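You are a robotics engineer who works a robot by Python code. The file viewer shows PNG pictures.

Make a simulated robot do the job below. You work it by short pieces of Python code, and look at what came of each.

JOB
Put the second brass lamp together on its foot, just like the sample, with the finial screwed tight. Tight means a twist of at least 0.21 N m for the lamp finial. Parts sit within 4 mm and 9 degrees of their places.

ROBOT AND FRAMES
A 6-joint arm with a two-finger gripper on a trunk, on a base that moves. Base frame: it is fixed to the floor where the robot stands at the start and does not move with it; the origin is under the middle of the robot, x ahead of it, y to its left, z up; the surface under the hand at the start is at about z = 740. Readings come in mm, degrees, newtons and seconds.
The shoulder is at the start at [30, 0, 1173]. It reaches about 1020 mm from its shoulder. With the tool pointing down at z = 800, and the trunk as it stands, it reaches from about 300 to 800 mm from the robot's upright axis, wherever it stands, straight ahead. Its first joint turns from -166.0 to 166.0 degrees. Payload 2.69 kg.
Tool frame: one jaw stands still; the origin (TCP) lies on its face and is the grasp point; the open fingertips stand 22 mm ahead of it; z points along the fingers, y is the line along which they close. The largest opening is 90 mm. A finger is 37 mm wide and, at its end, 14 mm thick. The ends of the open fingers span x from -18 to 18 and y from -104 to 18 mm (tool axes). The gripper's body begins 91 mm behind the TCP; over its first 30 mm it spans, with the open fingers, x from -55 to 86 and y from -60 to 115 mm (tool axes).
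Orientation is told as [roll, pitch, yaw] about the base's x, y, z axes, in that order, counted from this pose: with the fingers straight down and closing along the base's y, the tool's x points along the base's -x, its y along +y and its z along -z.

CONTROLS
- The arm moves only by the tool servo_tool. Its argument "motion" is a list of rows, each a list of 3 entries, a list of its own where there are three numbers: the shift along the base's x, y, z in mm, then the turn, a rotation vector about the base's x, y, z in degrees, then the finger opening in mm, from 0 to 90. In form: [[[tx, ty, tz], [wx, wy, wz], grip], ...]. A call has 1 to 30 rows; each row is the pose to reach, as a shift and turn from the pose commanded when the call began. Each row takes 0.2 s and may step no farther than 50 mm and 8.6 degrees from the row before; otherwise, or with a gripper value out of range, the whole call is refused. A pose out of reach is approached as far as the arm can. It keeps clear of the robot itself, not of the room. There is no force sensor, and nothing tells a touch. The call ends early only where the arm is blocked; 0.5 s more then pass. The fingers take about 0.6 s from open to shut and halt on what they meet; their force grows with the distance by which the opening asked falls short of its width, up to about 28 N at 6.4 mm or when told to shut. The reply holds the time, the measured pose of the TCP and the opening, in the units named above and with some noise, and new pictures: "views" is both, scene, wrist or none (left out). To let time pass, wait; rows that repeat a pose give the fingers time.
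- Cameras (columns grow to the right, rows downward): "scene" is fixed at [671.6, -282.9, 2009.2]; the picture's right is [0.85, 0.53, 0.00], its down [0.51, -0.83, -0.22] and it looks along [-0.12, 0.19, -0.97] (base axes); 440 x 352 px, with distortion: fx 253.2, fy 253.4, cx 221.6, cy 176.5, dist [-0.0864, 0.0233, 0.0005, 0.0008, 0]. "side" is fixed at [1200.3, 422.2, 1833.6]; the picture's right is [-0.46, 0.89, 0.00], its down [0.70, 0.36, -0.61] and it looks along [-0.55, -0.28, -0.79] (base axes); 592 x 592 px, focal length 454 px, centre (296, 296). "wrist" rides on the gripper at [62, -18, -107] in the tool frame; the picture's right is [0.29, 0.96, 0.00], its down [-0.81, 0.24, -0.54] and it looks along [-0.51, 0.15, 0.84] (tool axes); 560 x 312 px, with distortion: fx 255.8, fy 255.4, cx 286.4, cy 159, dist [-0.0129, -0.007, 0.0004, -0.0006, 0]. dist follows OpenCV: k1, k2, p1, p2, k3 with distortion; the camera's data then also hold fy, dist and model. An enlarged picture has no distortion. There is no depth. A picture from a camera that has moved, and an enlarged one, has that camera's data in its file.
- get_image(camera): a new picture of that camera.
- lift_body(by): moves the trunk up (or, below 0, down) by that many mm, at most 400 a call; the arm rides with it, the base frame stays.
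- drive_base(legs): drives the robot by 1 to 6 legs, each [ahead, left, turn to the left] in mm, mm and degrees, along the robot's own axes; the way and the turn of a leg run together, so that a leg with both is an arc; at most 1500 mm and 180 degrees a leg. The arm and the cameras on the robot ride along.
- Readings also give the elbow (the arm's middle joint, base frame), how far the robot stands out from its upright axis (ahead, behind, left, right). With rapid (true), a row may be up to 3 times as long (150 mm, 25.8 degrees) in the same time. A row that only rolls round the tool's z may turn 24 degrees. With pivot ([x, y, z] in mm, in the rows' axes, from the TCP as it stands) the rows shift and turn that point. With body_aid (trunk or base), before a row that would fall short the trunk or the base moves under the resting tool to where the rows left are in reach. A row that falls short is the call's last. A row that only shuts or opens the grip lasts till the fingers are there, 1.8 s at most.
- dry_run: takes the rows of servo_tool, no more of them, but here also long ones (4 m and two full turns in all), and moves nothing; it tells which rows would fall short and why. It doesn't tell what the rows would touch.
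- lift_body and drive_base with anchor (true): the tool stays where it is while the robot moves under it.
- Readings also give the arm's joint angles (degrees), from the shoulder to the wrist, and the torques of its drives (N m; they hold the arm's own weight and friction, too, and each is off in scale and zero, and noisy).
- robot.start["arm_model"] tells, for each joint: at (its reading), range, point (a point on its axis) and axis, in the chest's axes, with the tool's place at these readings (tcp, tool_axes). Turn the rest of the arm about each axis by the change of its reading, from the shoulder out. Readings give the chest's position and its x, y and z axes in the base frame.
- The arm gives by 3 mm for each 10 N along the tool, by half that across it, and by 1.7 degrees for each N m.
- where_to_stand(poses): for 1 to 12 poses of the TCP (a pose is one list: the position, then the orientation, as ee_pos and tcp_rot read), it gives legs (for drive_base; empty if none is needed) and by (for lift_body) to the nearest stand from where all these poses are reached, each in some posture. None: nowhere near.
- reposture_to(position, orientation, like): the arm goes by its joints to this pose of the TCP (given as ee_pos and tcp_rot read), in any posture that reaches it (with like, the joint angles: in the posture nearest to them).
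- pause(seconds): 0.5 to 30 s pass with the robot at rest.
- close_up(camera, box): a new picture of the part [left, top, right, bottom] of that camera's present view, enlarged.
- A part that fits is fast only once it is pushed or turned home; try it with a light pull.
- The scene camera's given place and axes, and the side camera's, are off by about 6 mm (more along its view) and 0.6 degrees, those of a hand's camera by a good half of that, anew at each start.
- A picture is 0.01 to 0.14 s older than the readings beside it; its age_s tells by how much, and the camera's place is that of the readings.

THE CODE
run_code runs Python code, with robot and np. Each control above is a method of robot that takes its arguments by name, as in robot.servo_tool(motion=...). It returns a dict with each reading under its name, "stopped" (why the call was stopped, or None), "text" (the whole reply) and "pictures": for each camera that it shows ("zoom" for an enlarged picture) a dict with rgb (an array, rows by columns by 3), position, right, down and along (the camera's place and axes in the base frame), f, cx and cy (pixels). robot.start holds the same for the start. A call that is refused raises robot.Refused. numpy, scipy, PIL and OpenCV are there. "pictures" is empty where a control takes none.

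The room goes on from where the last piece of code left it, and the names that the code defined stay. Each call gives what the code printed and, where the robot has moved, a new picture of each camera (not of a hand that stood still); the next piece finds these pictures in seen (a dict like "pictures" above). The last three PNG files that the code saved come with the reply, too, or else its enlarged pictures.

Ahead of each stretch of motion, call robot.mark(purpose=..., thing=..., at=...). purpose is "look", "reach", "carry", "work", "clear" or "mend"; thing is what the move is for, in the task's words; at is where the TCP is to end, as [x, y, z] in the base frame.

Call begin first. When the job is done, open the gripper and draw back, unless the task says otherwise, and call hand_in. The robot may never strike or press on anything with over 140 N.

Request:
begin()

```text
The code runs in /workdir/runs/start0.
time_s: 0.0
ee_pos: [258.7, -399.0, 999.5]
tcp_rot: [0.1, 0.1, 0.0]
gripper_width: 90.0
joint angles: [60.1, 25.4, 0.0, 119.5, 0.0, 35.0, -60.1]
joint torques: [0.41, -19.69, 1.03, -7.27, -0.15, -0.09, 0.14]
elbow: [134.1, -180.4, 1524.0]
trunk travel left (down, up): [-242.0, 298.0]
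robot x, y, heading: [-1.1, -0.4, 0.2]
stands out: [327.0, 270.0, 270.0, 506.0]
chest position: [1.0, -1.7, 1172.8]
chest axes: [[1.0, 0.0, -0.0016], [0.0, 1.0, 0.0021], [0.0016, -0.0021, 1.0]]
at 0 s; pictures: scene, wrist, side
```

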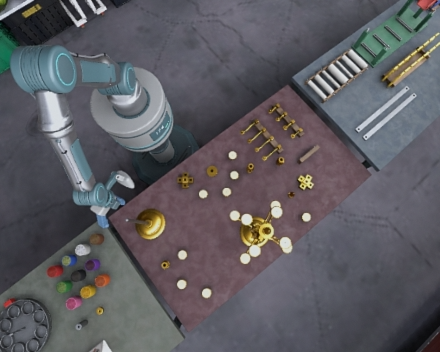

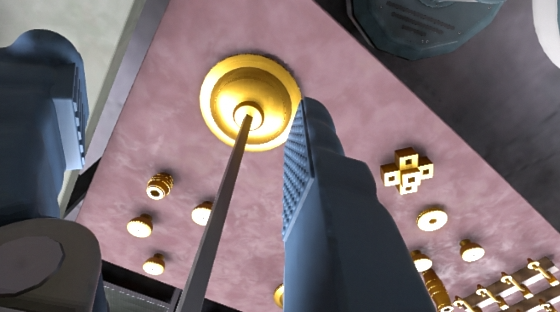

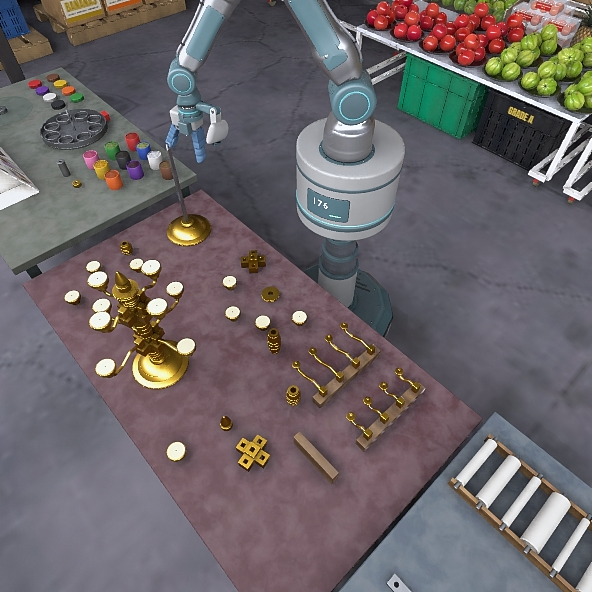

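```python
import numpy as np, cv2, json
from PIL import Image
print({k:(v if k not in('pictures','text') else None) for k,v in robot.start.items()})
for k,p in robot.start['pictures'].items():
    print(k,{a:(b if a!='rgb' else b.shape) for a,b in p.items()})
def save(p,name,scale=1):
    im=p['rgb'] if isinstance(p,dict) else p
    im=Image.fromarray(np.asarray(im).astype(np.uint8))
    if scale!=1: im=im.resize((int(im.width*scale),int(im.height*scale)),Image.LANCZOS)
    im.save(name)
def cu(cam,box,name=None):
    r=robot.close_up(camera=cam,box=box)
    p=r['pictures']['zoom']
    if name: save(p,name)
    return p
z1=cu('side',[70,240,220,400],'z1.png')
print({a:(b if a!='rgb' else b.shape) for a,b in z1.items()})
z2=cu('side',[200,240,350,390],'z2.png')
z3=cu('side',[270,310,440,490],'z3.png')
```

```text
{'stopped': None, 'text': None, 'time_s': 0.0, 'ee_pos': [258.7, -399.0, 999.5], 'tcp_rot': [0.1, 0.1, 0.0], 'gripper_width': 90.0, 'joint angles': [60.1, 25.4, 0.0, 119.5, 0.0, 35.0, -60.1], 'joint torques': [0.41, -19.69, 1.03, -7.27, -0.15, -0.09, 0.14], 'elbow': [134.1, -180.4, 1524.0], 'trunk travel left (down, up)': [-242.0, 298.0], 'robot x, y, heading': [-1.1, -0.4, 0.2], 'stands out': [327.0, 270.0, 270.0, 506.0], 'chest position': [1.0, -1.7, 1172.8], 'chest axes': [[1.0, 0.0, -0.0016], [0.0, 1.0, 0.0021], [0.0016, -0.0021, 1.0]], 'pictures': None, 'arm_model': {'at': [60.13, 25.36, 0.0, 119.53, -0.01, 35.05, -60.13], 'range': [[-164.0, 164.0], [-84.0, 118.0], [0.0, 0.0], [2.0, 147.0], [-164.0, 164.0], [-115.0, 115.0], [-172.0, 172.0]], 'point': [[28.4, 2.1, -172.4], [28.2, 2.4, 0.7], [53.9, -42.5, 110.8], [131.9, -178.5, 350.8], [182.5, -266.4, 275.8], [255.7, -393.8, 67.9], [255.9, -394.0, -2.1]], 'axis': [[0.0016, -0.0021, -1.0], [0.8671, 0.4981, 0.0003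], [0.0, 0.0, 0.0], [0.8671, 0.4981, 0.0003], [0.2878, -0.5004, -0.8166], [0.8671, 0.4982, 0.0003], [0.0021, -0.0031, -1.0]], 'slides': [False, False, False, False, False, False, False], 'tcp': [256.2, -394.5, -170.0], 'tool_axes': [[-1.0, -0.0002, -0.0021], [-0.0002, 1.0, -0.0031], [0.0021, -0.0031, -1.0]]}}
scene {'position': array([ 671.6, -282.9, 2009.2]), 'right': array([0.8508, 0.5254, 0.    ]), 'down': array([ 0.5121, -0.8292, -0.2241]), 'along': array([-0.1178,  0.1907, -0.9746]), 'f': 253.2, 'cx': 221.6, 'cy': 176.5, 'fy': 253.4, 'dist': array([-0.0864,  0.0233,  0.0005,  0.0008,  0.    ]), 'model': 'radial', 'age_s': 0.042, 'rgb': (352, 440, 3)}
wrist {'position': array([ 198.7, -417.9, 1106. ]), 'right': array([-0.2881,  0.9577,  0.0015]), 'down': array([0.8085, 0.2424, 0.5364]), 'along': array([ 0.5132,  0.1557, -0.844 ]), 'f': 255.8, 'cx': 286.4, 'cy': 159.0, 'fy': 255.4, 'dist': array([-0.0129, -0.007 ,  0.0004, -0.0006,  0.    ]), 'model': 'radial', 'age_s': 0.043, 'rgb': (312, 560, 3)}
side {'position': array([1200.3,  422.2, 1833.6]), 'right': array([-0.4575,  0.8892,  0.    ]), 'down': array([ 0.7019,  0.3612, -0.614 ]), 'along': array([-0.5459, -0.2809, -0.7893]), 'f': 454.2, 'cx': 296.0, 'cy': 296.0, 'age_s': 0.054, 'rgb': (592, 592, 3)}
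{'position': array([1200.3,  422.2, 1833.6]), 'right': array([-0.4575,  0.8892,  0.    ]), 'down': array([ 0.7019,  0.3612, -0.614 ]), 'along': array([-0.5459, -0.2809, -0.7893]), 'f': 1680.4, 'cx': 854.7, 'cy': 207.2, 'age_s': 0.054, 'rgb': (592, 592, 3)}
at 0 s; pictures: z1.png, z2.png, z3.png
```

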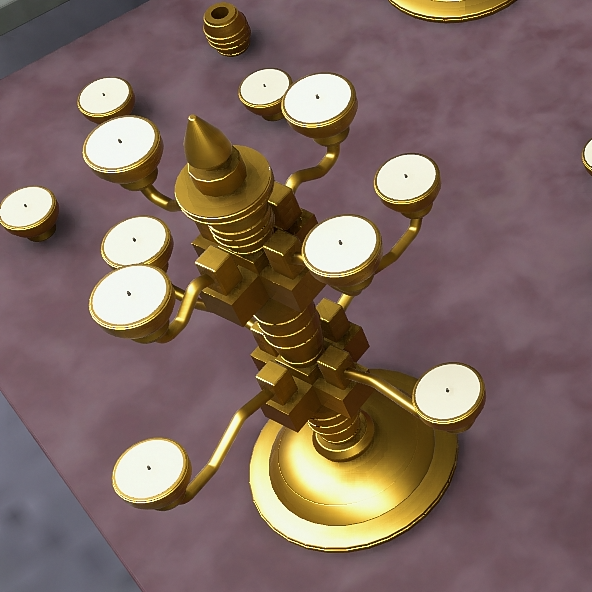

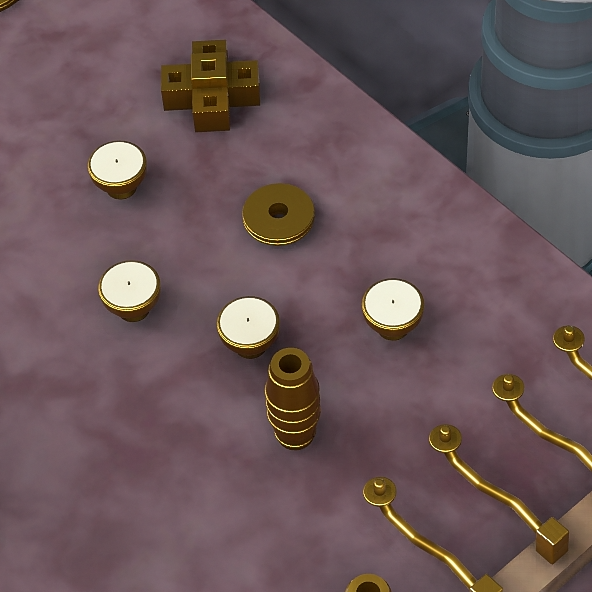

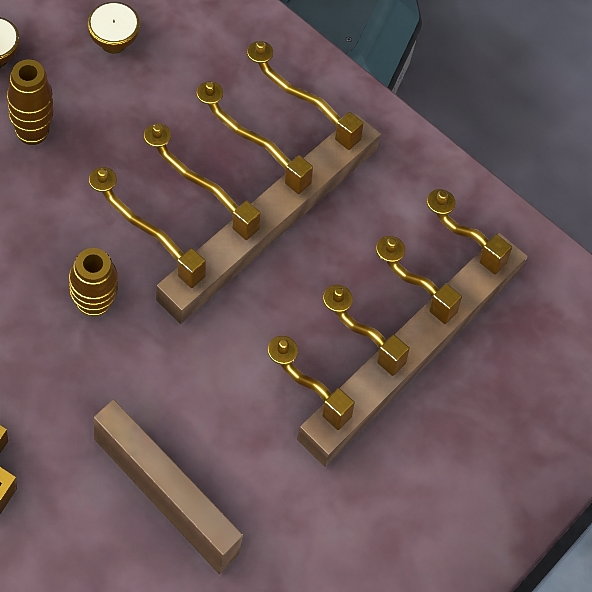

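```python
z4=cu('side',[150,390,350,500],'z4.png')
z5=cu('side',[130,125,240,255],'z5.png')
z6=cu('side',[100,260,190,350],'z6.png')
```

```text
at 0 s; pictures: z4.png, z5.png, z6.png
```

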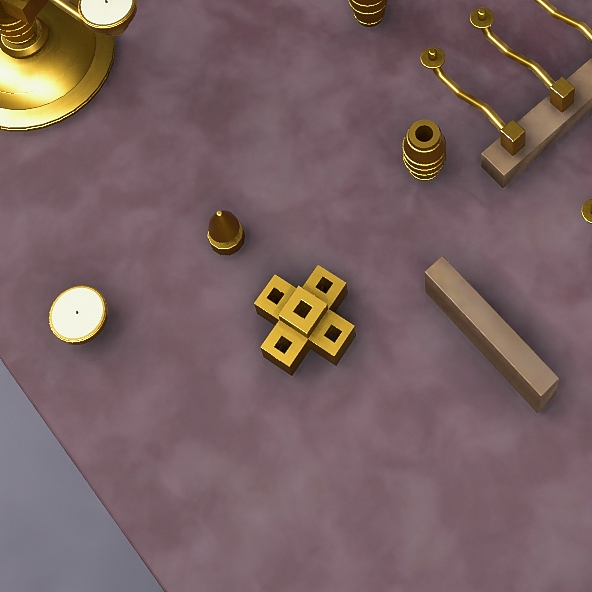

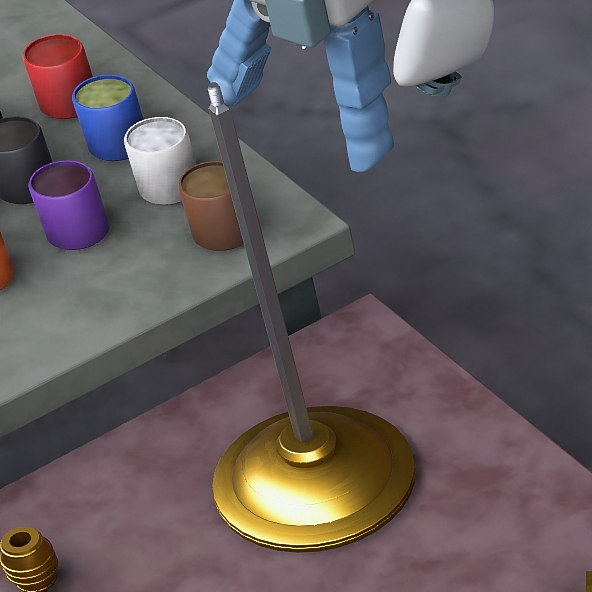

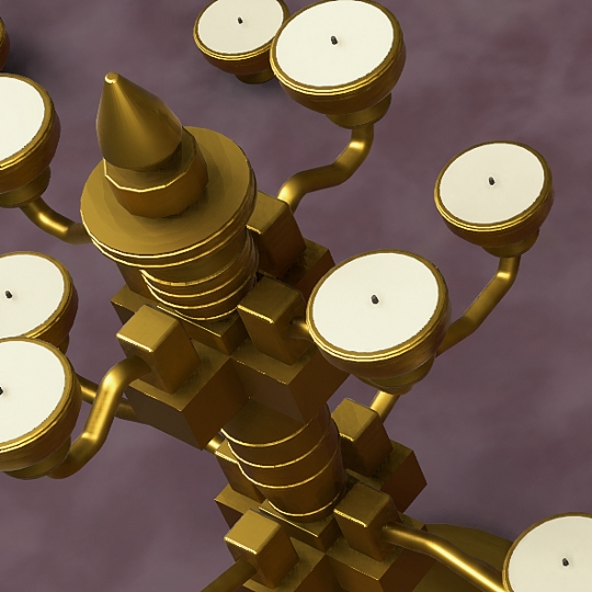

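```python
s1=cu('scene',[222,192,302,272],'s1.png')
s2=cu('scene',[100,160,230,310],'s2.png')
s3=cu('scene',[220,95,330,205],'s3.png')
print({a:(b if a!='rgb' else b.shape) for a,b in s1.items()})
```

```text
{'position': array([ 671.6, -282.9, 2009.2]), 'right': array([0.8508, 0.5254, 0.    ]), 'down': array([ 0.5121, -0.8292, -0.2241]), 'along': array([-0.1178,  0.1907, -0.9746]), 'f': 1085.6, 'cx': 43.6, 'cy': -66.3, 'age_s': 0.042, 'rgb': (351, 440, 3)}
at 0 s; pictures: s1.png, s2.png, s3.png
```

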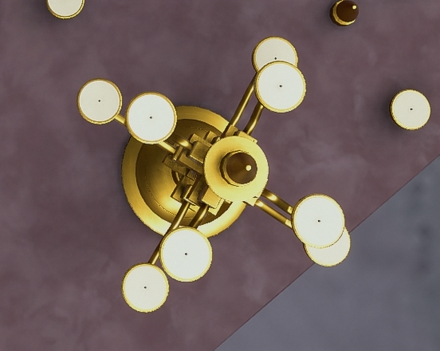

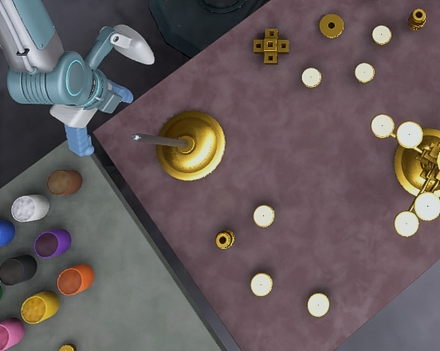

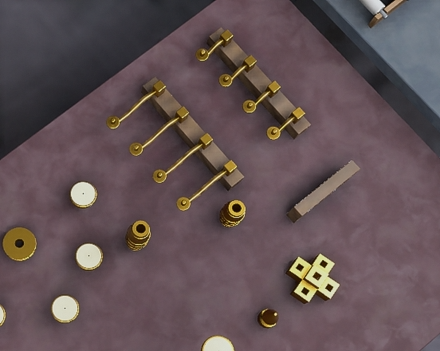

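```python
def proj(p,X):
    X=np.atleast_2d(np.asarray(X,float))-p['position']
    x=X@p['right'];y=X@p['down'];z=X@p['along']
    x=x/z;y=y/z
    if 'dist' in p and p['dist'] is not None:
        k1,k2,p1,p2,k3=p['dist'];r2=x*x+y*y
        d=1+k1*r2+k2*r2**2+k3*r2**3
        x,y=x*d+2*p1*x*y+p2*(r2+2*x*x), y*d+p1*(r2+2*y*y)+2*p2*x*y
    return np.c_[p['f']*x+p['cx'],p.get('fy',p['f'])*y+p['cy']]
def ray(p,uv):
    u,v=uv
    x=(u-p['cx'])/p['f'];y=(v-p['cy'])/p.get('fy',p['f'])
    if 'dist' in p and p['dist'] is not None:
        k1,k2,p1,p2,k3=p['dist'];x0,y0=x,y
        for _ in range(20):
            r2=x*x+y*y;d=1+k1*r2+k2*r2**2+k3*r2**3
            x=(x0-2*p1*x*y-p2*(r2+2*x*x))/d; y=(y0-p1*(r2+2*y*y)-2*p2*x*y)/d
    d=p['along']+x*p['right']+y*p['down']
    return d/np.linalg.norm(d)
def onz(p,uv,z):
    d=ray(p,uv);t=(z-p['position'][2])/d[2]
    return p['position']+t*d
def tri(obs):
    A=np.zeros((3,3));b=np.zeros(3)
    for p,uv in obs:
        d=ray(p,uv);M=np.eye(3)-np.outer(d,d);A+=M;b+=M@p['position']
    X=np.linalg.solve(A,b)
    res=[np.linalg.norm(np.cross(X-p['position'],ray(p,uv))) for p,uv in obs]
    return X,np.round(res,2)
a1=cu('side',[95,255,185,345]);a2=cu('side',[110,305,200,395])
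save(a1,'a1.png',1.7);save(a2,'a2.png',1.7)
print(a1['f'],a2['f'])
a3=cu('scene',[235,205,290,255]);save(a3,'a3.png',2.2);print(a3['f'])
```

```text
2987.4 2987.4
1744.8
at 0 s; pictures: a1.png, a2.png, a3.png
```

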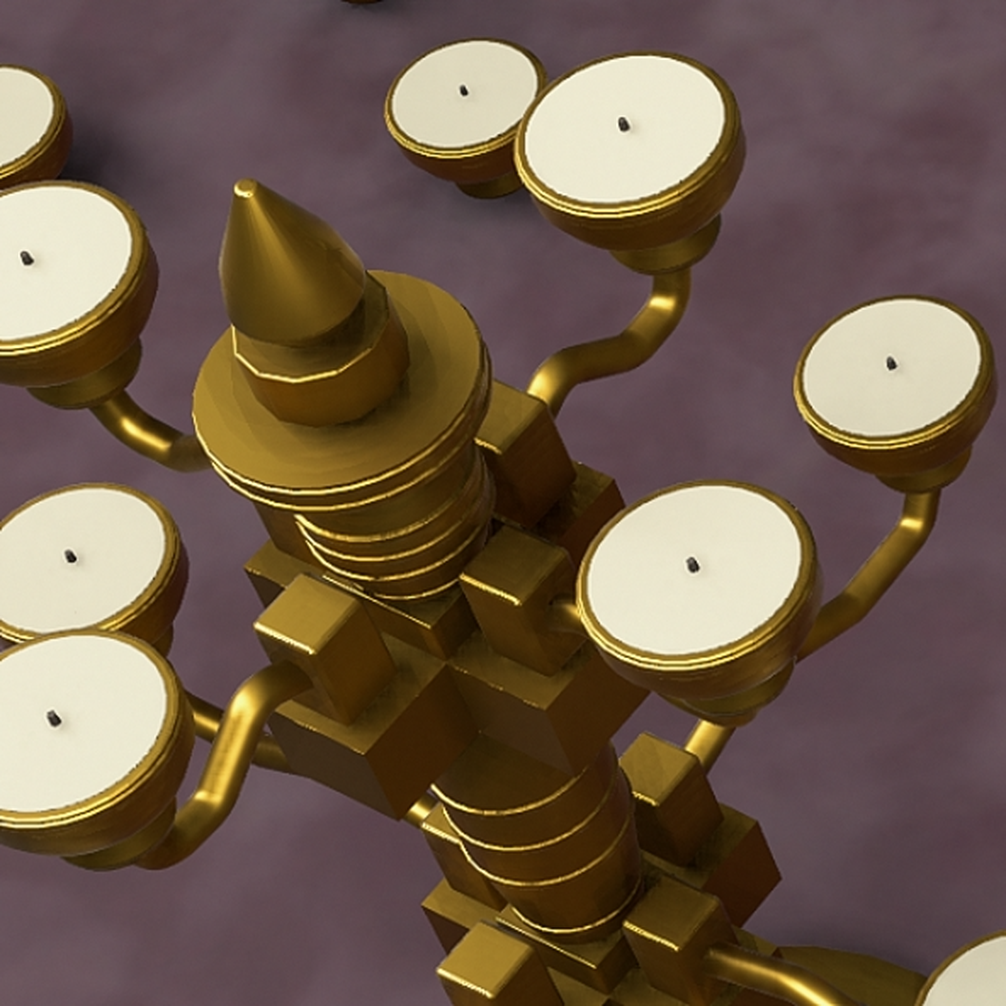

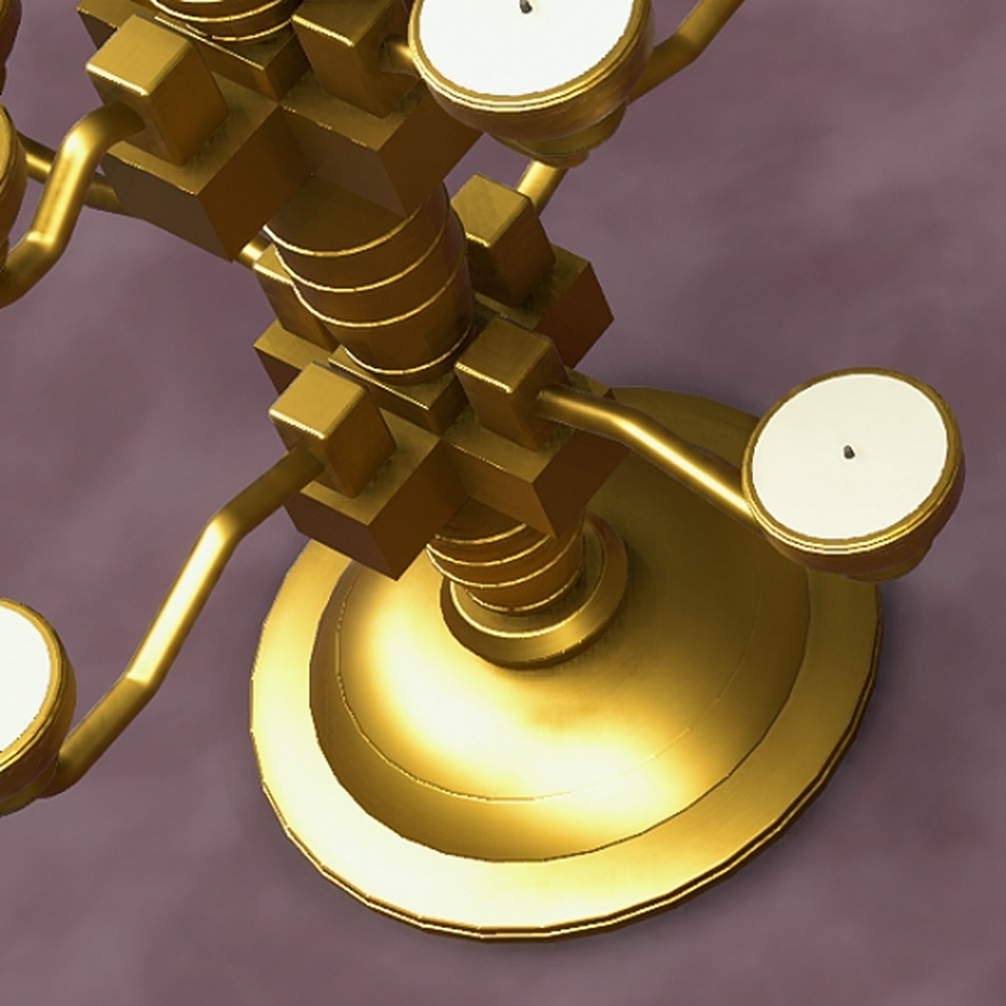

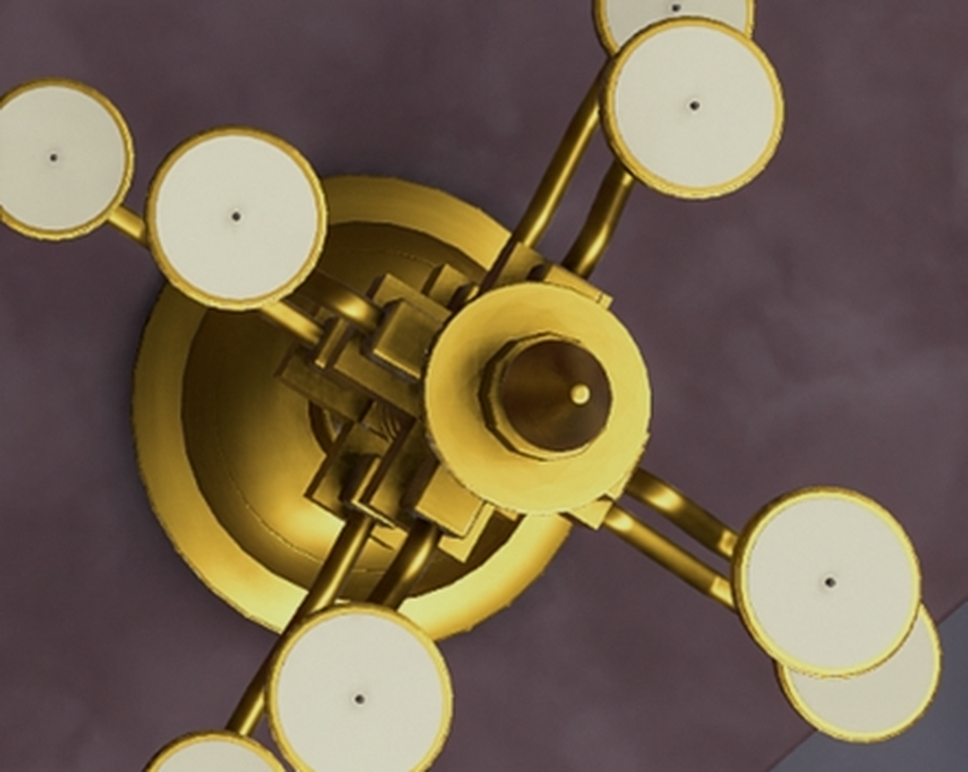

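```python
def zoomat(cam,c,half=None):
    if half is None: half=(49,49) if cam=='side' else ((36,29) if cam=='scene' else (46,26))
    W,H={'side':(592,592),'scene':(440,352),'wrist':(560,312)}[cam]
    l=int(round(np.clip(c[0]-half[0],0,W-2*half[0])));t=int(round(np.clip(c[1]-half[1],0,H-2*half[1])))
    return cu(cam,[l,t,l+2*half[0],t+2*half[1]])
def crop(p,c,h,scale):
    # sub-picture with updated intrinsics
    x0=int(round(c[0]-h[0]));y0=int(round(c[1]-h[1]))
    M=np.array([[scale,0,-x0*scale+(scale-1)/2],[0,scale,-y0*scale+(scale-1)/2]],float)
    im=cv2.warpAffine(np.asarray(p['rgb']).astype(np.uint8),M,(int(2*h[0]*scale),int(2*h[1]*scale)),flags=cv2.INTER_CUBIC)
    q=dict(p);q['rgb']=im;q['f']=p['f']*scale;q['fy']=p.get('fy',p['f'])*scale
    q['cx']=(p['cx']-x0)*scale+(scale-1)/2;q['cy']=(p['cy']-y0)*scale+(scale-1)/2
    return q
def grid(p,step=50):
    im=np.ascontiguousarray(np.asarray(p['rgb'] if isinstance(p,dict) else p).astype(np.uint8)).copy()
    h,w=im.shape[:2]
    for x in range(0,w,step):
        cv2.line(im,(x,0),(x,6),(0,255,255),1);cv2.putText(im,str(x),(x+2,16),0,0.33,(0,255,255),1)
    for y in range(step,h,step):
        cv2.line(im,(0,y),(6,y),(0,255,255),1);cv2.putText(im,str(y),(8,y+4),0,0.33,(0,255,255),1)
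    return im
Z={}
side_px=dict(spA=(126,247),spB=(274,340),spC=(293,395),hub1=(253,261),hub2=(253,452),cap=(270,294),fin=(226,422),cup=(176,451),rodtop=(169,147))
tiles=[]
for k,c in side_px.items():
    p=zoomat('side',c)
    Z['side',k]=p
    cc=proj(p,onz(robot.start['pictures']['side'],c,760))[0]
    q=crop(p,cc,(125,125),1.6) if not k.startswith('hub') else crop(p,cc,(125,125),1.6)
    Z['sidec',k]=q
    tiles.append(grid(q))
m=np.vstack([np.hstack(tiles[i:i+3]) for i in (0,3,6)])
save(m,'parts.png')
```

```text
at 0 s; pictures: parts.png
```

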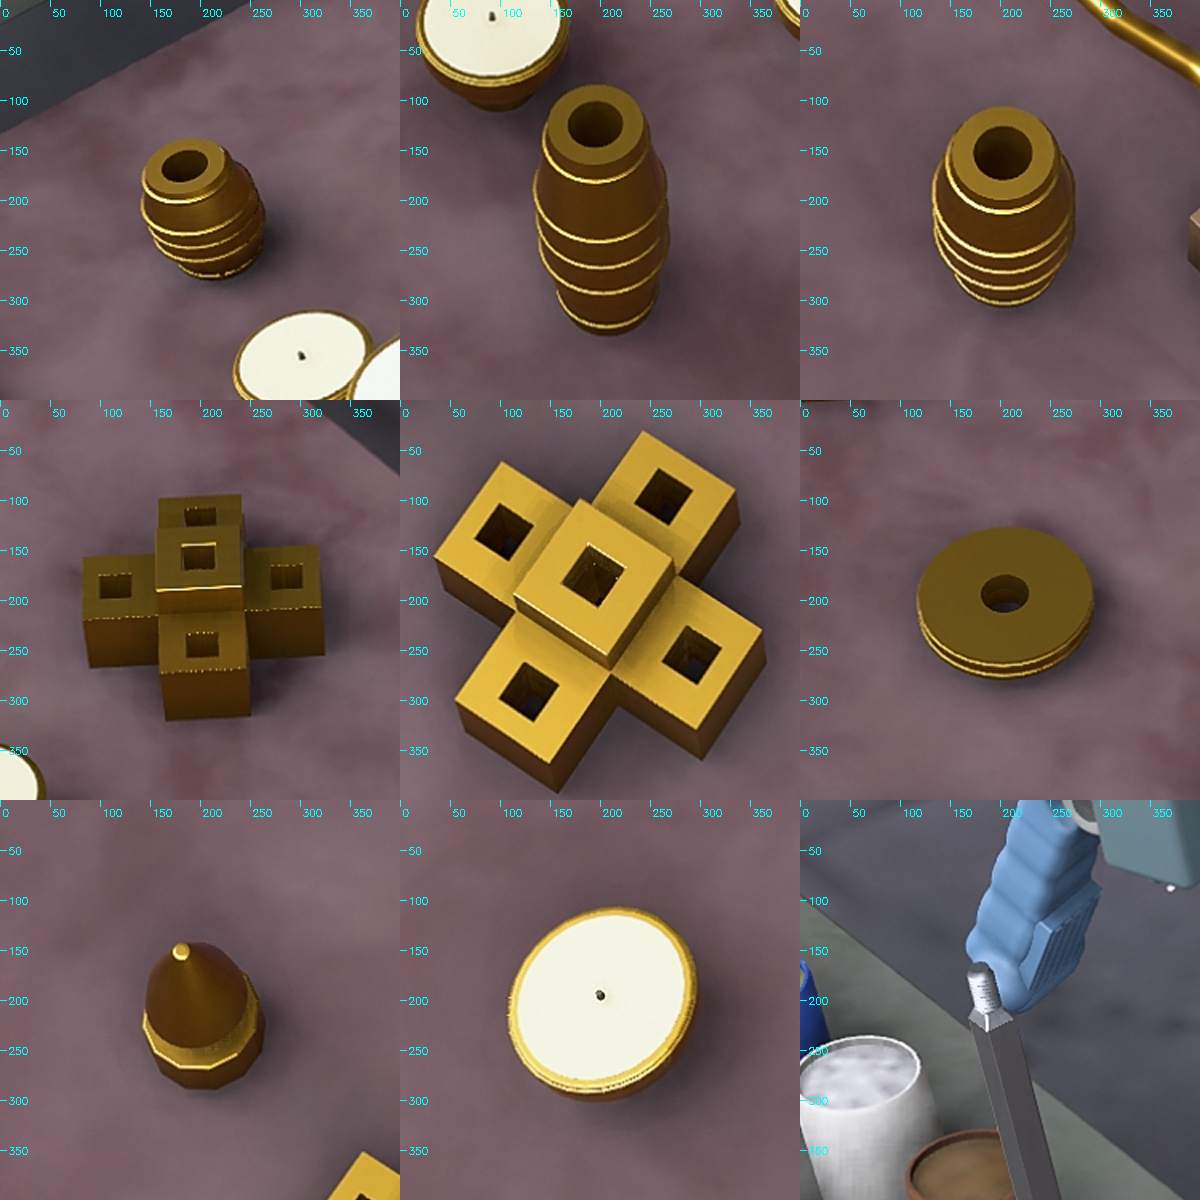

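```python
S0=robot.start['pictures']
zs=dict(spA=780,spB=800,spC=785,hub1=765,hub2=765,cap=748,fin=765,cup=770,rodtop=1070)
tiles=[]
for k,c in side_px.items():
    X=onz(S0['side'],c,zs[k])
    p=zoomat('scene',proj(S0['scene'],X)[0])
    Z['scene',k]=p
    q=crop(p,proj(p,X)[0],(70,70),400/140)
    Z['scenec',k]=q
    tiles.append(grid(q))
    print(k,X.round(0),q['rgb'].shape)
m=np.vstack([np.hstack(tiles[i:i+3]) for i in (0,3,6)])
save(m,'parts2.png')
```

```text
spA [ 544. -529.  780.] (400, 400, 3)
spB [645.  70. 800.] (400, 400, 3)
spC [757. 186. 785.] (400, 400, 3)
hub1 [ 399. -144.  765.] (400, 400, 3)
hub2 [921. 165. 765.] (400, 400, 3)
cap [479. -38. 748.] (400, 400, 3)
fin [888.  68. 765.] (400, 400, 3)
cup [1003.    4.  770.] (400, 400, 3)
rodtop [ 358. -420. 1070.] (400, 400, 3)
at 0 s; pictures: parts2.png
```

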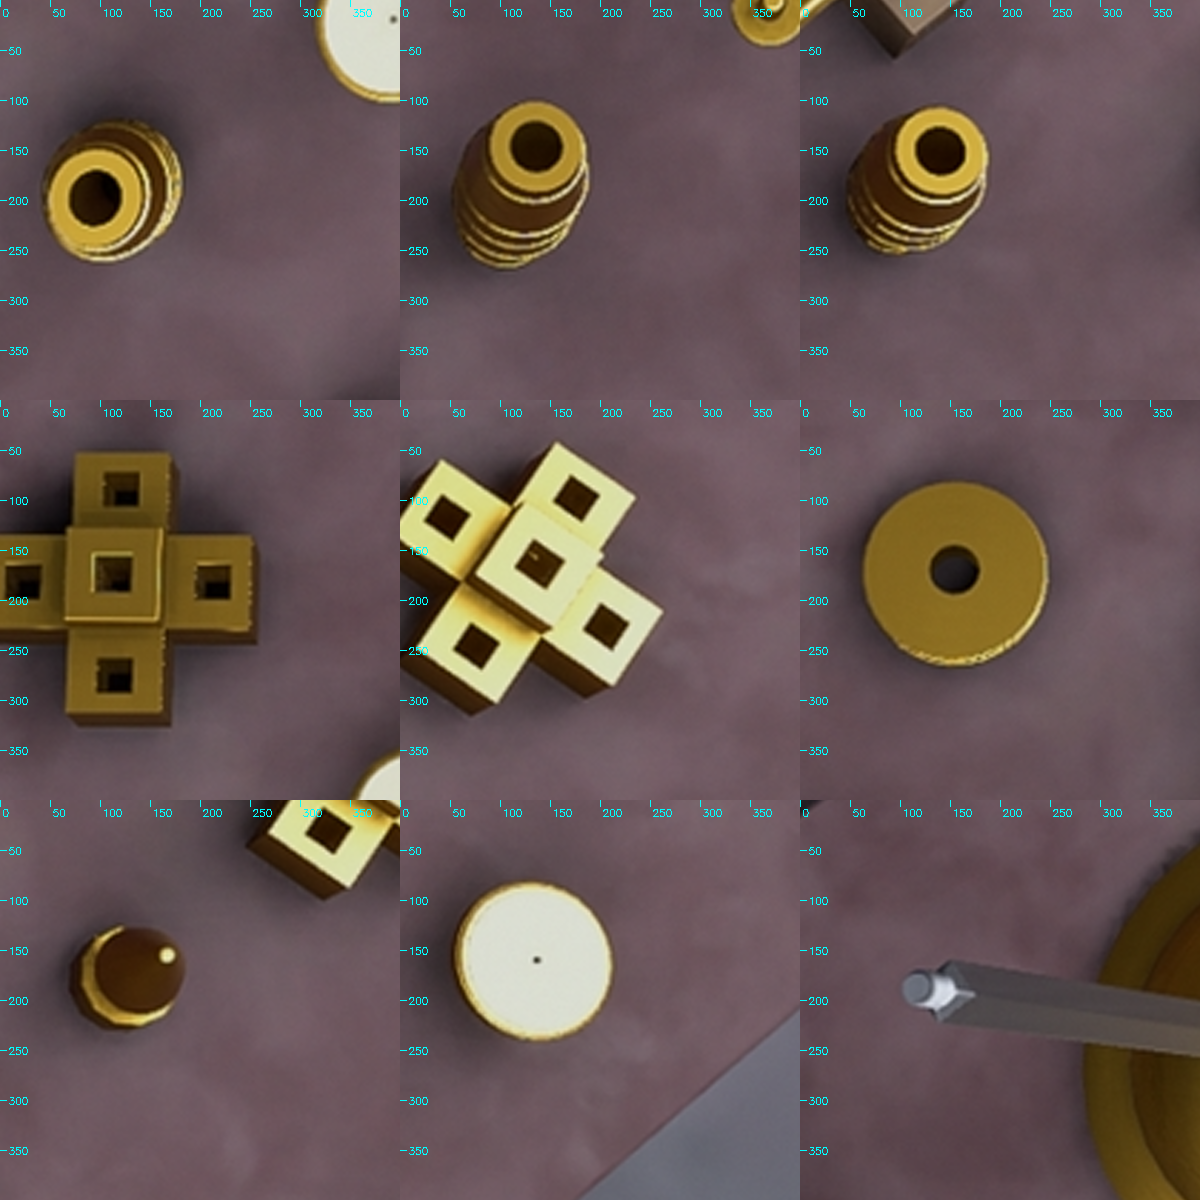

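```python
w1=cu('wrist',[110,160,230,290]);w2=cu('wrist',[370,135,500,275]);w3=cu('wrist',[190,45,310,160])
print(w1['f'],w1['rgb'].shape)
save(grid(crop(w1,(280,156),(280,156),2)),'w1.png');save(grid(crop(w2,(280,156),(280,156),2)),'w2.png');save(grid(crop(w3,(280,156),(280,156),2)),'w3.png')
```

```text
604.9 (312, 560, 3)
at 0 s; pictures: w1.png, w2.png, w3.png
```

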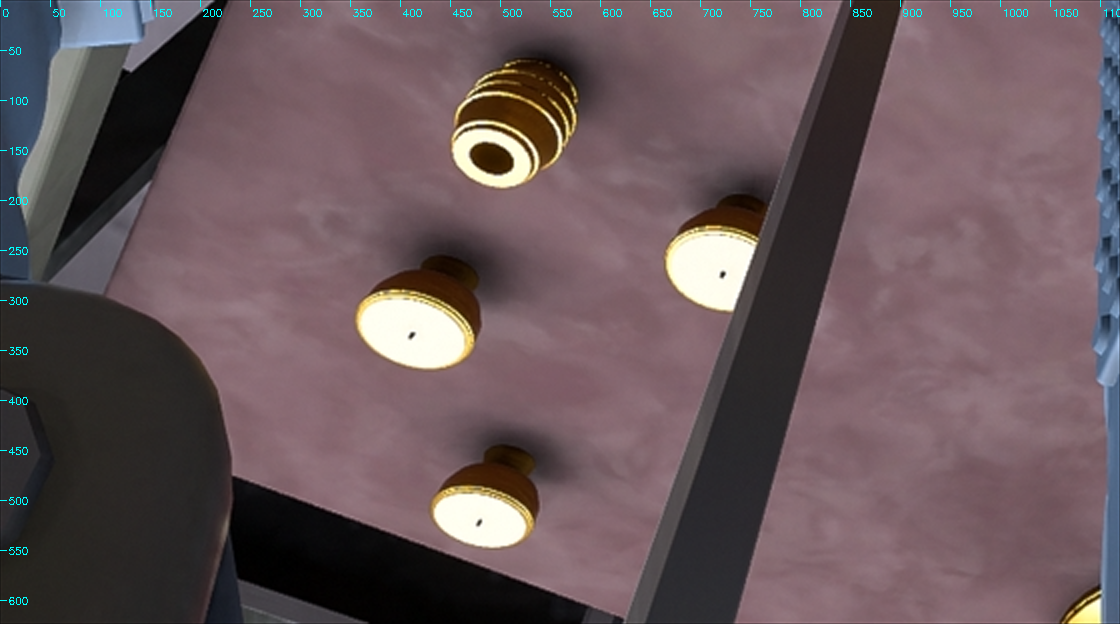

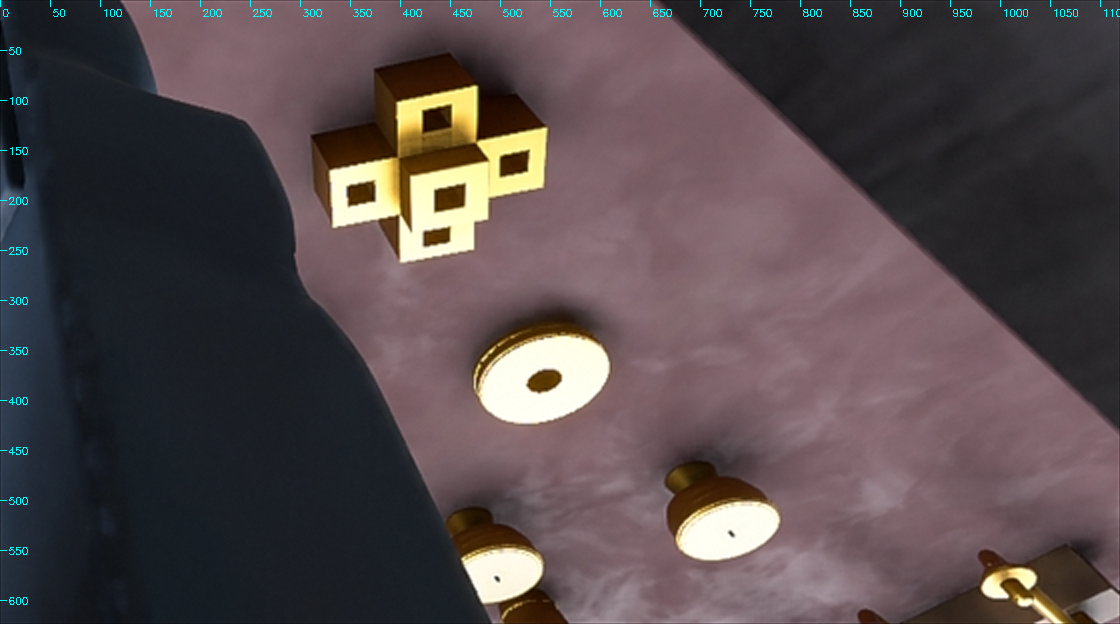

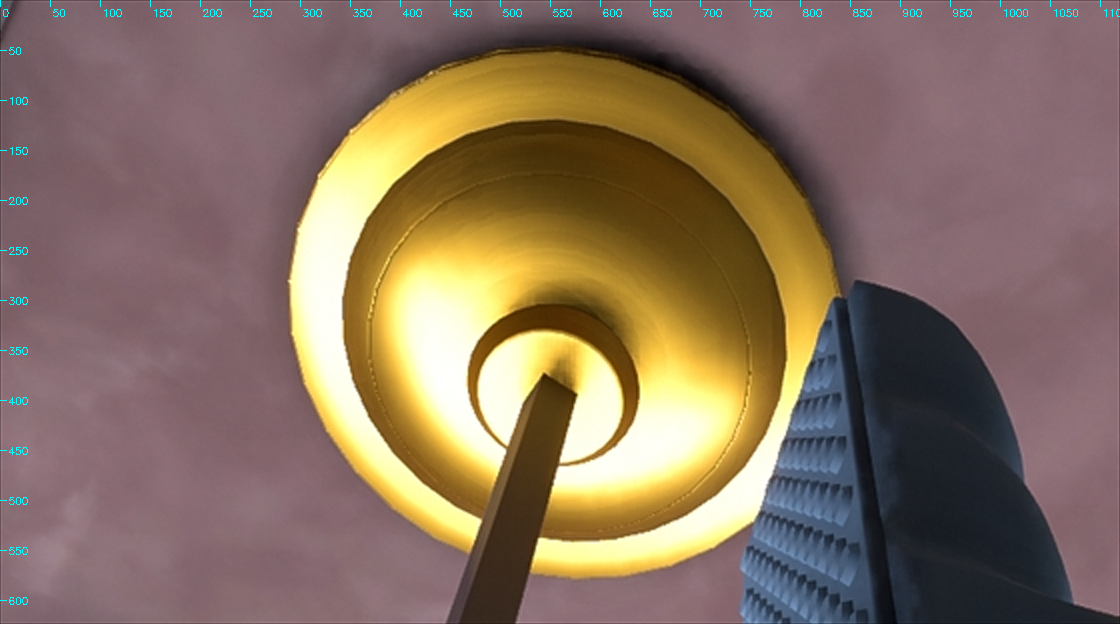

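```python
from scipy import ndimage as ndi
from scipy.optimize import least_squares
from scipy.spatial.transform import Rotation as Rot
def camR(p): return np.c_[p['right'],p['down'],p['along']]
def orth(M):
    U,_,Vt=np.linalg.svd(M);return U@Vt
def wick(p,c,rad=14):
    im=np.asarray(p['rgb']).astype(float);g=im[...,2]
    yy,xx=np.mgrid[:g.shape[0],:g.shape[1]]
    white=(g>150)
    lab,n=ndi.label(white)
    # component nearest c
    d=np.hypot(xx-c[0],yy-c[1]);ids=lab[(d<rad)&white]
    if len(ids)==0: return None
    m=lab==np.bincount(ids).argmax()
    f=ndi.binary_fill_holes(m);inner=ndi.binary_erosion(f,iterations=5)
    gm=np.where(inner,ndi.gaussian_filter(g,1),999);y0,x0=np.unravel_index(gm.argmin(),g.shape)
    bg=np.median(g[m]);w=np.clip(bg-g-0.25*(bg-g[y0,x0]),0,None)*(np.hypot(xx-x0,yy-y0)<9)*inner
    return np.array([(w*xx).sum()/w.sum(),(w*yy).sum()/w.sum()])
def hole(p,c,rad=60,dbg=False):
    im=np.asarray(p['rgb']).astype(float);g=im[...,0]*0.5+im[...,1]*0.5
    yy,xx=np.mgrid[:g.shape[0],:g.shape[1]];d=np.hypot(xx-c[0],yy-c[1])
    lo=np.median(g[d<3]);hi=np.percentile(g[d<rad],70);th=(lo+hi)/2
    lab,n=ndi.label(g<th);m=ndi.binary_fill_holes(lab==lab[int(round(c[1])),int(round(c[0]))])
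    if dbg: print(lo,hi,m.sum())
    return np.array([xx[m].mean(),yy[m].mean()])
OBS=[]  # (camname, viewid, R nominal, pos nominal, point, xy normalized, sigma rad)
def addobs(cam,view,p,name,uv,sig_px=0.7):
    R=camR(p);d=R.T@ray(p,uv)
    d=np.linalg.solve(R,ray(p,uv))
    OBS.append(dict(cam=cam,view=view,R=orth(R),pos=np.array(p['position'],float),name=name,xy=d[:2]/d[2],sig=sig_px/p['f']))
cs=dict(c1=((229,282),(203,194)),c2=((233,313),(227,191)),c3=((263,322),(234,175)),c4=((299,318),(233,155)),c5=((176,451),(306,217)),c6=((72,297),(206,293)),c7=((93,266),(181,284)),c8=((137,264),(182,255)),
 L1=((175,288),(235,215)),L2=((186,347),(276,205)),L3=((105,368),(286,248)),L4=((101,305),(245,259)),U1=((151,267),(247,219)),U2=((157,306),(277,212)),U3=((99,320),(286,243)),U4=((97,279),(255,251)))
for k,(a,b) in cs.items():
    ob=[]
    for cam,c in (('side',a),('scene',b)):
        if k=='L3' and cam=='scene': continue
        p=zoomat(cam,c);cc=proj(p,S0[cam]['position']+1000*ray(S0[cam],c))[0]
        w=wick(p,cc)
        if w is None: print(k,cam,'none');continue
        print(k,cam,(w-cc).round(1),end='; ')
        addobs(cam,cam,p,k,w);ob.append((p,w))
    if len(ob)==2: print(tri(ob))
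    else: print()
```

```text
c1 side [ 3.1 -7.8]; c1 scene [-0.8 -0.9]; (array([ 492.26542188, -166.62886544,  758.75761774]), array([5.94, 5.94]))
c2 side [-2.5 -7.7]; c2 scene [-2.8  4. ]; (array([587.30977183, -95.2854486 , 758.01563664]), array([6.49, 6.49]))
c3 side [-1.4 -6.1]; c3 scene [ 1.1 -0.4]; (array([575.01986075,  -1.23177586, 756.69862563]), array([6.1, 6.1]))
c4 side [ 3.2 -9.9]; c4 scene [-4.  -0.2]; (array([511.64890102,  85.03426436, 755.90009963]), array([5.7, 5.7]))
c5 side [-0.  -3.3]; c5 scene [2.1 0.2]; (array([992.19999085,   2.99750769, 755.82612968]), array([8.63, 8.63]))
c6 side [-0.9 -8.8]; c6 scene [2.  0.6]; (array([ 758.16260912, -553.1596981 ,  759.94084422]), array([7.18, 7.18]))
c7 side [-0. -3.]; c7 scene [2.5 1.3]; (array([ 637.65603879, -581.45933673,  760.28150751]), array([6.75, 6.75]))
c8 side [-3.5 -5.6]; c8 scene [ 0.9 -1.7]; (array([ 566.6762548 , -466.71121941,  760.36169517]), array([6.54, 6.54]))
L1 side [-1.9 -2.9]; L1 scene [-2.9  2.4]; (array([ 681.97729131, -190.01313759,  921.02041894]), array([7.05, 7.05]))
L2 side [-0.7 -9.4]; L2 scene [-7.3 -1.6]; (array([809.15172169, -60.87388439, 918.60743068]), array([9.67, 9.67]))
L3 side [ 1.1 -9.7]; 
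L4 side [ 1.6 -1.5]; L4 scene [ 0.4 -4.3]; (array([ 811.48254158, -318.66859669,  921.47516049]), array([7.83, 7.83]))
U1 side [-1.6 -5.4]; U1 scene [-3.2  1.4]; (array([ 727.41735004, -190.42093257, 1049.40339565]), array([7.45, 7.45]))
U2 side [-0.4 -2.9]; U2 scene [-2.9 -1.1]; (array([ 811.1135384 , -107.02388876, 1048.67324773]), array([7.99, 7.99]))
U3 side [ 4.9 -4.1]; U3 scene [-5.4 -1.1]; (array([ 895.25849998, -190.3979366 , 1048.77527654]), array([8.43, 8.43]))
U4 side [ 2.1 -5.4]; U4 scene [-3.1 -2.6]; (array([ 811.43928399, -273.504942  , 1049.61326556]), array([8.05, 8.05]))
at 0 s; pictures: 063_zoom.png, 064_zoom.png, 065_zoom.png
```

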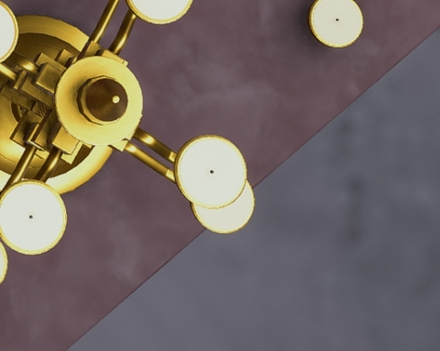

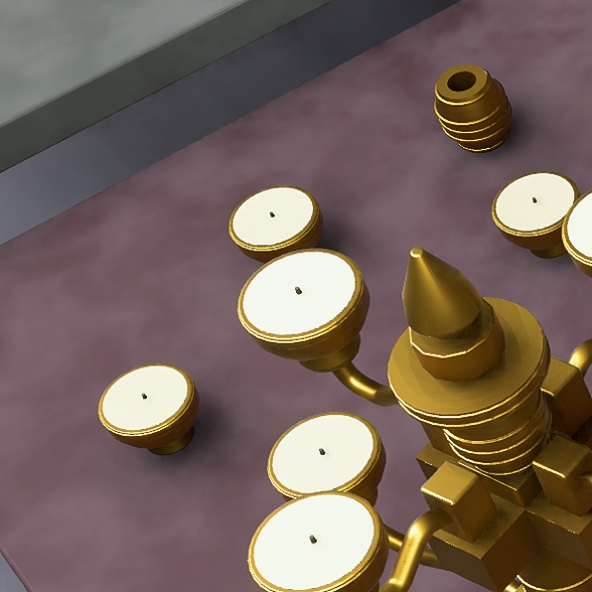

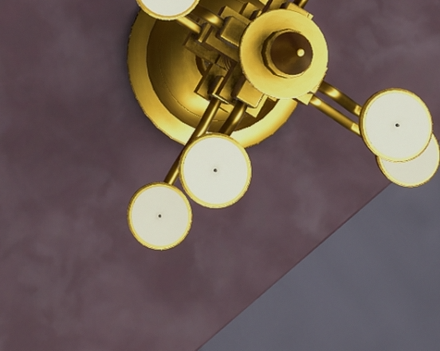

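```python
man={'side':dict(spA=(184,165),spB=(191,124),spC=(202,153),hub1=(198,156),hub2=(194,176),cap=(204,193),fin=(181,151),rodtop=(179,170),
   h1a=(115,186),h1b=(286,177),h1c=(201,245),h2a=(103,132),h2b=(264,97),h2c=(291,255),h2d=(129,292)),
 'scene':dict(spA=(96,198),spB=(136,146),spC=(140,151),hub1=(112,172),hub2=(137,165),cap=(154,169),fin=(167,155),rodtop=(118,188))}
for cam in man:
    for k,uv in man[cam].items():
        if k.startswith('h') and not k.startswith('hub'): continue
        q=Z[cam+'c',k]
        if k in('spA','spB','spC','hub2'):
            h=hole(q,uv,rad=38);print(cam,k,uv,h.round(1));uv=h
        addobs(cam,cam,q,k,uv,1.5)
# wrist start view
def wz(c):
    p=zoomat('wrist',c);return p,proj(p,S0['wrist']['position']+500*ray(S0['wrist'],c))[0]
q1=crop(w1,(280,156),(280,156),2);q2=crop(w2,(280,156),(280,156),2);q3=crop(w3,(280,156),(280,156),2)
for k,q,uv in (('c7',q1,(411,335)),('c6',q1,(479,522)),('c8',q1,(722,274)),('c4',q2,(731,534)),('c3',q2,(497,579))):
    w=wick(q,uv);print(k,w);addobs('wrist',0,q,k,w if np.hypot(*(w-uv))<3 else uv,1.2)
for k,q,uv in (('spA',q1,(491,158)),('hub1',q2,(450,197)),('cap',q2,(544,380))):
    w=hole(q,uv,rad=32);print(k,w);addobs('wrist',0,q,k,w,1.2)
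groups={'tab':['c%d'%i for i in range(1,9)],'L':['L1','L2','L3','L4'],'U':['U1','U2','U3','U4']}
CAL={c:np.zeros(6) for c in('side','scene','wrist')}
def corr(R,pos,c):
    # c: rotvec(3, camera frame, rad), shift(3, camera frame, mm)
    return R@Rot.from_rotvec(c[:3]).as_matrix(), pos+R@c[3:]
PTS={}
def BA(verbose=True,vs_t=0.3,vs_r=0.06):
    global CAL,PTS,VIEW
    names=sorted({o['name'] for o in OBS})
    names=[n for n in names if len({(o['cam'],o['view']) for o in OBS if o['name']==n})>=2 or any(n in g for g in groups.values())]
    obs=[o for o in OBS if o['name'] in names]
    views=sorted({o['view'] for o in obs if o['cam']=='wrist'},key=str)
    X0=[]
    for n in names:
        if n in PTS: X0.append(PTS[n]);continue
        A=np.zeros((3,3));b=np.zeros(3);oo=[o for o in obs if o['name']==n]
        for o in oo:
            d=o['R']@np.r_[o['xy'],1];d/=np.linalg.norm(d);M=np.eye(3)-np.outer(d,d);A+=M;b+=M@o['pos']
        X0.append(np.linalg.solve(A,b) if len(oo)>1 else oo[0]['pos']+d*1000)
    cams=['side','scene','wrist']
    x0=np.r_[np.concatenate([CAL[c] for c in cams]),np.zeros(6*len(views)),np.ravel(X0)]
    nv=18+6*len(views)
    Rn=np.array([o['R'] for o in obs]);Pn=np.array([o['pos'] for o in obs]);xy=np.array([o['xy'] for o in obs]);sg=np.array([o['sig'] for o in obs])
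    ci=np.array([cams.index(o['cam']) for o in obs]);ni=np.array([names.index(o['name']) for o in obs])
    vi=np.array([views.index(o['view']) if o['cam']=='wrist' else len(views) for o in obs])
    def f(x,split=False):
        C=x[:18].reshape(3,6);V=np.vstack([x[18:nv].reshape(-1,6),np.zeros(6)]);X=x[nv:].reshape(-1,3)
        c=C[ci]+V[vi]
        R=Rn@Rot.from_rotvec(c[:,:3]).as_matrix();P=Pn+np.einsum('nij,nj->ni',Rn,c[:,3:])
        Y=np.einsum('nji,nj->ni',R,X[ni]-P)
        r=(Y[:,:2]/Y[:,2:]-xy)/sg[:,None]
        if split: return r,Y[:,2]
        pr=[C[0,:3]/np.radians(0.5),C[0,3:]/np.array([5,5,9]),C[1,:3]/np.radians(0.5),C[1,3:]/np.array([5,5,9]),C[2,:3]/np.radians(0.3),C[2,3:]/2.5]
        pr+= [(V[:-1,:3]/np.radians(vs_r)).ravel(),(V[:-1,3:]/vs_t).ravel()]
        for g in groups.values():
            zz=np.array([X[names.index(n),2] for n in g if n in names])
            if len(zz)>1: pr.append((zz-zz.mean())/0.1)
        return np.concatenate([r.ravel()]+pr)
    s=least_squares(f,x0,x_scale='jac',loss='soft_l1',f_scale=2)
    for i,c in enumerate(cams): CAL[c]=s.x[6*i:6*i+6]
    VIEW={v:s.x[18+6*i:24+6*i] for i,v in enumerate(views)}
    cov=np.linalg.pinv(s.jac.T@s.jac);sd=np.sqrt(np.diag(cov))
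    for i,n in enumerate(names): PTS[n]=s.x[nv+3*i:nv+3*i+3]
    if verbose:
        for i,c in enumerate(cams): print(c,np.degrees(CAL[c][:3]).round(2),CAL[c][3:].round(1),'sd',np.degrees(sd[6*i:6*i+3]).round(2),sd[6*i+3:6*i+6].round(1))
        r,dep=f(s.x,True);print('rms',np.sqrt((r**2).mean()).round(2))
        for o,rr,d in zip(obs,r,dep):
            if np.hypot(*rr)>2.5: print('  big',o['cam'],o['view'],o['name'],(rr*o['sig']*d).round(2),'mm')
        if verbose>1 or verbose is True:
            for i,n in enumerate(names): print(n,PTS[n].round(1),sd[nv+3*i:nv+3*i+3].round(1))
def cal(p,cam,view=None):
    c=CAL[cam]+(VIEW[view] if view is not None else 0)
    R,pos=corr(orth(camR(p)),np.array(p['position'],float),c)
    q=dict(p);q['position']=pos;q['right'],q['down'],q['along']=R.T
    return q
BA()
```

```text
side spA (184, 165) [184.3 165.6]
side spB (191, 124) [194.8 124.3]
side spC (202, 153) [202.5 152.6]
side hub2 (194, 176) [192.6 175.8]
scene spA (96, 198) [ 95.  197.7]
scene spB (136, 146) [135.9 146.3]
scene spC (140, 151) [139.9 150.8]
scene hub2 (137, 165) [139.3 163.8]
c7 [411.29603123 334.93558881]
c6 [478.76259709 522.31925911]
c8 [722.22564612 274.12524851]
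c4 [730.98760754 533.34412126]
c3 [496.87620801 578.44305108]
spA [491.40203327 158.1025878 ]
hub1 [449.10155148 197.60084626]
cap [543.99173554 380.30909091]
side [ 0.1  -0.12  0.22] [ 4.5 -3.3  6.2] sd [0.11 0.12 0.16] [4.1 3.7 6.9]
scene [-0.02  0.25  0.4 ] [ 1.9  4.6 -9.5] sd [0.11 0.16 0.19] [3.7 2.9 5.2]
wrist [-0.09 -0.1   0.04] [ 0.2 -0.   0.6] sd [0.17 0.14 0.17] [2.3 2.4 2.3]
rms 0.67
  big scene scene L2 [1.7  2.88] mm
L1 [ 684.7 -189.4  930.1] [3.  2.5 3. ]
L2 [813.5 -61.9 930.1] [3.5 2.8 3. ]
L3 [ 941.6 -191.4  930.1] [3.9 2.9 3. ]
L4 [ 812.3 -319.   930.1] [3.4 2.6 3. ]
U1 [ 729.7 -189.9 1057.1] [3.1 2.5 2.8]
U2 [ 813.6 -107.1 1057.1] [3.4 2.7 2.8]
U3 [ 896.4 -191.  1057.1] [3.7 2.7 2.8]
U4 [ 812.5 -273.7 1057.1] [3.3 2.6 2.8]
c1 [ 497.2 -165.1  770.6] [2.6 2.5 3.4]
c2 [592.2 -94.6 770.6] [2.8 2.6 3.4]
c3 [581.   -0.9 770.6] [2.9 2.9 3.4]
c4 [519.2  84.9 770.6] [2.9 3.1 3.4]
c5 [9.939e+02 9.000e-01 7.706e+02] [4.3 3.3 3.4]
c6 [ 758.2 -552.3  770.6] [3.3 3.  3.4]
c7 [ 638.2 -580.   770.6] [3.  3.  3.4]
c8 [ 568.5 -465.1  770.6] [2.7 2.6 3.4]
cap [471.  -38.2 752.2] [2.7 2.7 3.5]
fin [880.3  64.6 794.8] [3.9 3.3 3.4]
hub1 [ 381.1 -151.1  774.4] [2.5 2.5 3.3]
hub2 [911.8 159.8 774.7] [4.2 3.7 3.5]
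rodtop [ 347. -428. 1077.] [2.4 2.5 2.8]
spA [ 524.1 -547.4  780.3] [2.7 2.8 3.4]
spB [632.6  65.1 828.5] [3.1 3.1 3.3]
spC [745.9 182.2 802.8] [3.6 3.6 3.4]
at 0 s; pictures: none, as the robot has not moved
```

```python
np.set_printoptions(suppress=True,precision=2,linewidth=160)
OBS[:]=[o for o in OBS if not(o['name']=='L2' and o['cam']=='scene')]
BA(verbose=1.0 and False)
qs=cal(Z['sidec','hub2'],'side');qc=cal(Z['scenec','hub2'],'scene')
for n,a,b in [('sockA',(103,132),(47,115)),('sockB',(264,97),(177,97)),('sockC',(291,255),(205,225)),('sockD',(129,292),(76,245))]:
    pass
# side is rotated w.r.t. scene; match by projection
for n,a in [('s1',(103,132)),('s2',(264,97)),('s3',(291,255)),('s4',(129,292))]:
    h=hole(qs,a,rad=38);X=onz(qs,h,765);uv=proj(qc,X)[0];h2=hole(qc,uv,rad=38);X,r=tri([(qs,h),(qc,h2)]);print(n,X,r,X-PTS['hub2'])
zt=764.5
for uv in [(101,62),(34,156),(243,31),(336,89),(362,229),(297,330),(152,364),(55,299)]: print(uv,onz(qs,uv,zt)-PTS['hub2'])
print('top',[ (onz(qs,uv,PTS['hub2'][2])-PTS['hub2']).round(1) for uv in [(180,99),(271,159),(207,256),(114,195),(191,143),(225,166),(201,208),(164,186)]])
print('sock',[ (onz(qs,uv,zt)-PTS['hub2']).round(1) for uv in [(99,103),(133,125),(108,161),(74,139)]])
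X=onz(qs,(152,364),zt)
for z in (738,740,742): print(z,proj(qs,[X[0],X[1],z]))
save(grid(crop(qs,(200,200),(200,200),2.5)),'h.png')
```

```text
s1 [908.85 131.51 762.75] [0. 0.] [ -2.57 -27.94 -11.82]
s2 [883.39 162.01 762.74] [0. 0.] [-28.03   2.56 -11.83]
s3 [913.9  187.47 762.78] [0.02 0.02] [  2.48  28.02 -11.79]
s4 [939.33 156.96 762.72] [0. 0.] [ 27.91  -2.49 -11.85]
(101, 62) [-16.8  -37.15 -10.07]
(34, 156) [ 10.76 -39.55 -10.07]
(243, 31) [-39.62  -9.75 -10.07]
(336, 89) [-37.35  18.08 -10.07]
(362, 229) [-10.18  40.59 -10.07]
(297, 330) [ 17.86  38.48 -10.07]
(152, 364) [ 40.43  11.73 -10.07]
(55, 299) [ 37.9  -16.82 -10.07]
top [array([-14.9, -12.3,  -0. ]), array([-12.2,  14.8,  -0. ]), array([15. , 12.8, -0. ]), array([ 12.6, -14.5,  -0. ]), array([-6.7, -4.4, -0. ]), array([-5.6,  5.8, -0. ]), array([ 5.8,  5.8, -0. ]), array([ 5.3, -4.9, -0. ])]
sock [array([ -7.7, -32.2, -10.1]), array([ -6.8, -21.9, -10.1]), array([  3.6, -22.8, -10.1]), array([  2.7, -33. , -10.1])]
738 [[161.53 398.5 ]]
740 [[160.83 395.94]]
742 [[160.12 393.38]]
at 0 s; pictures: h.png
```

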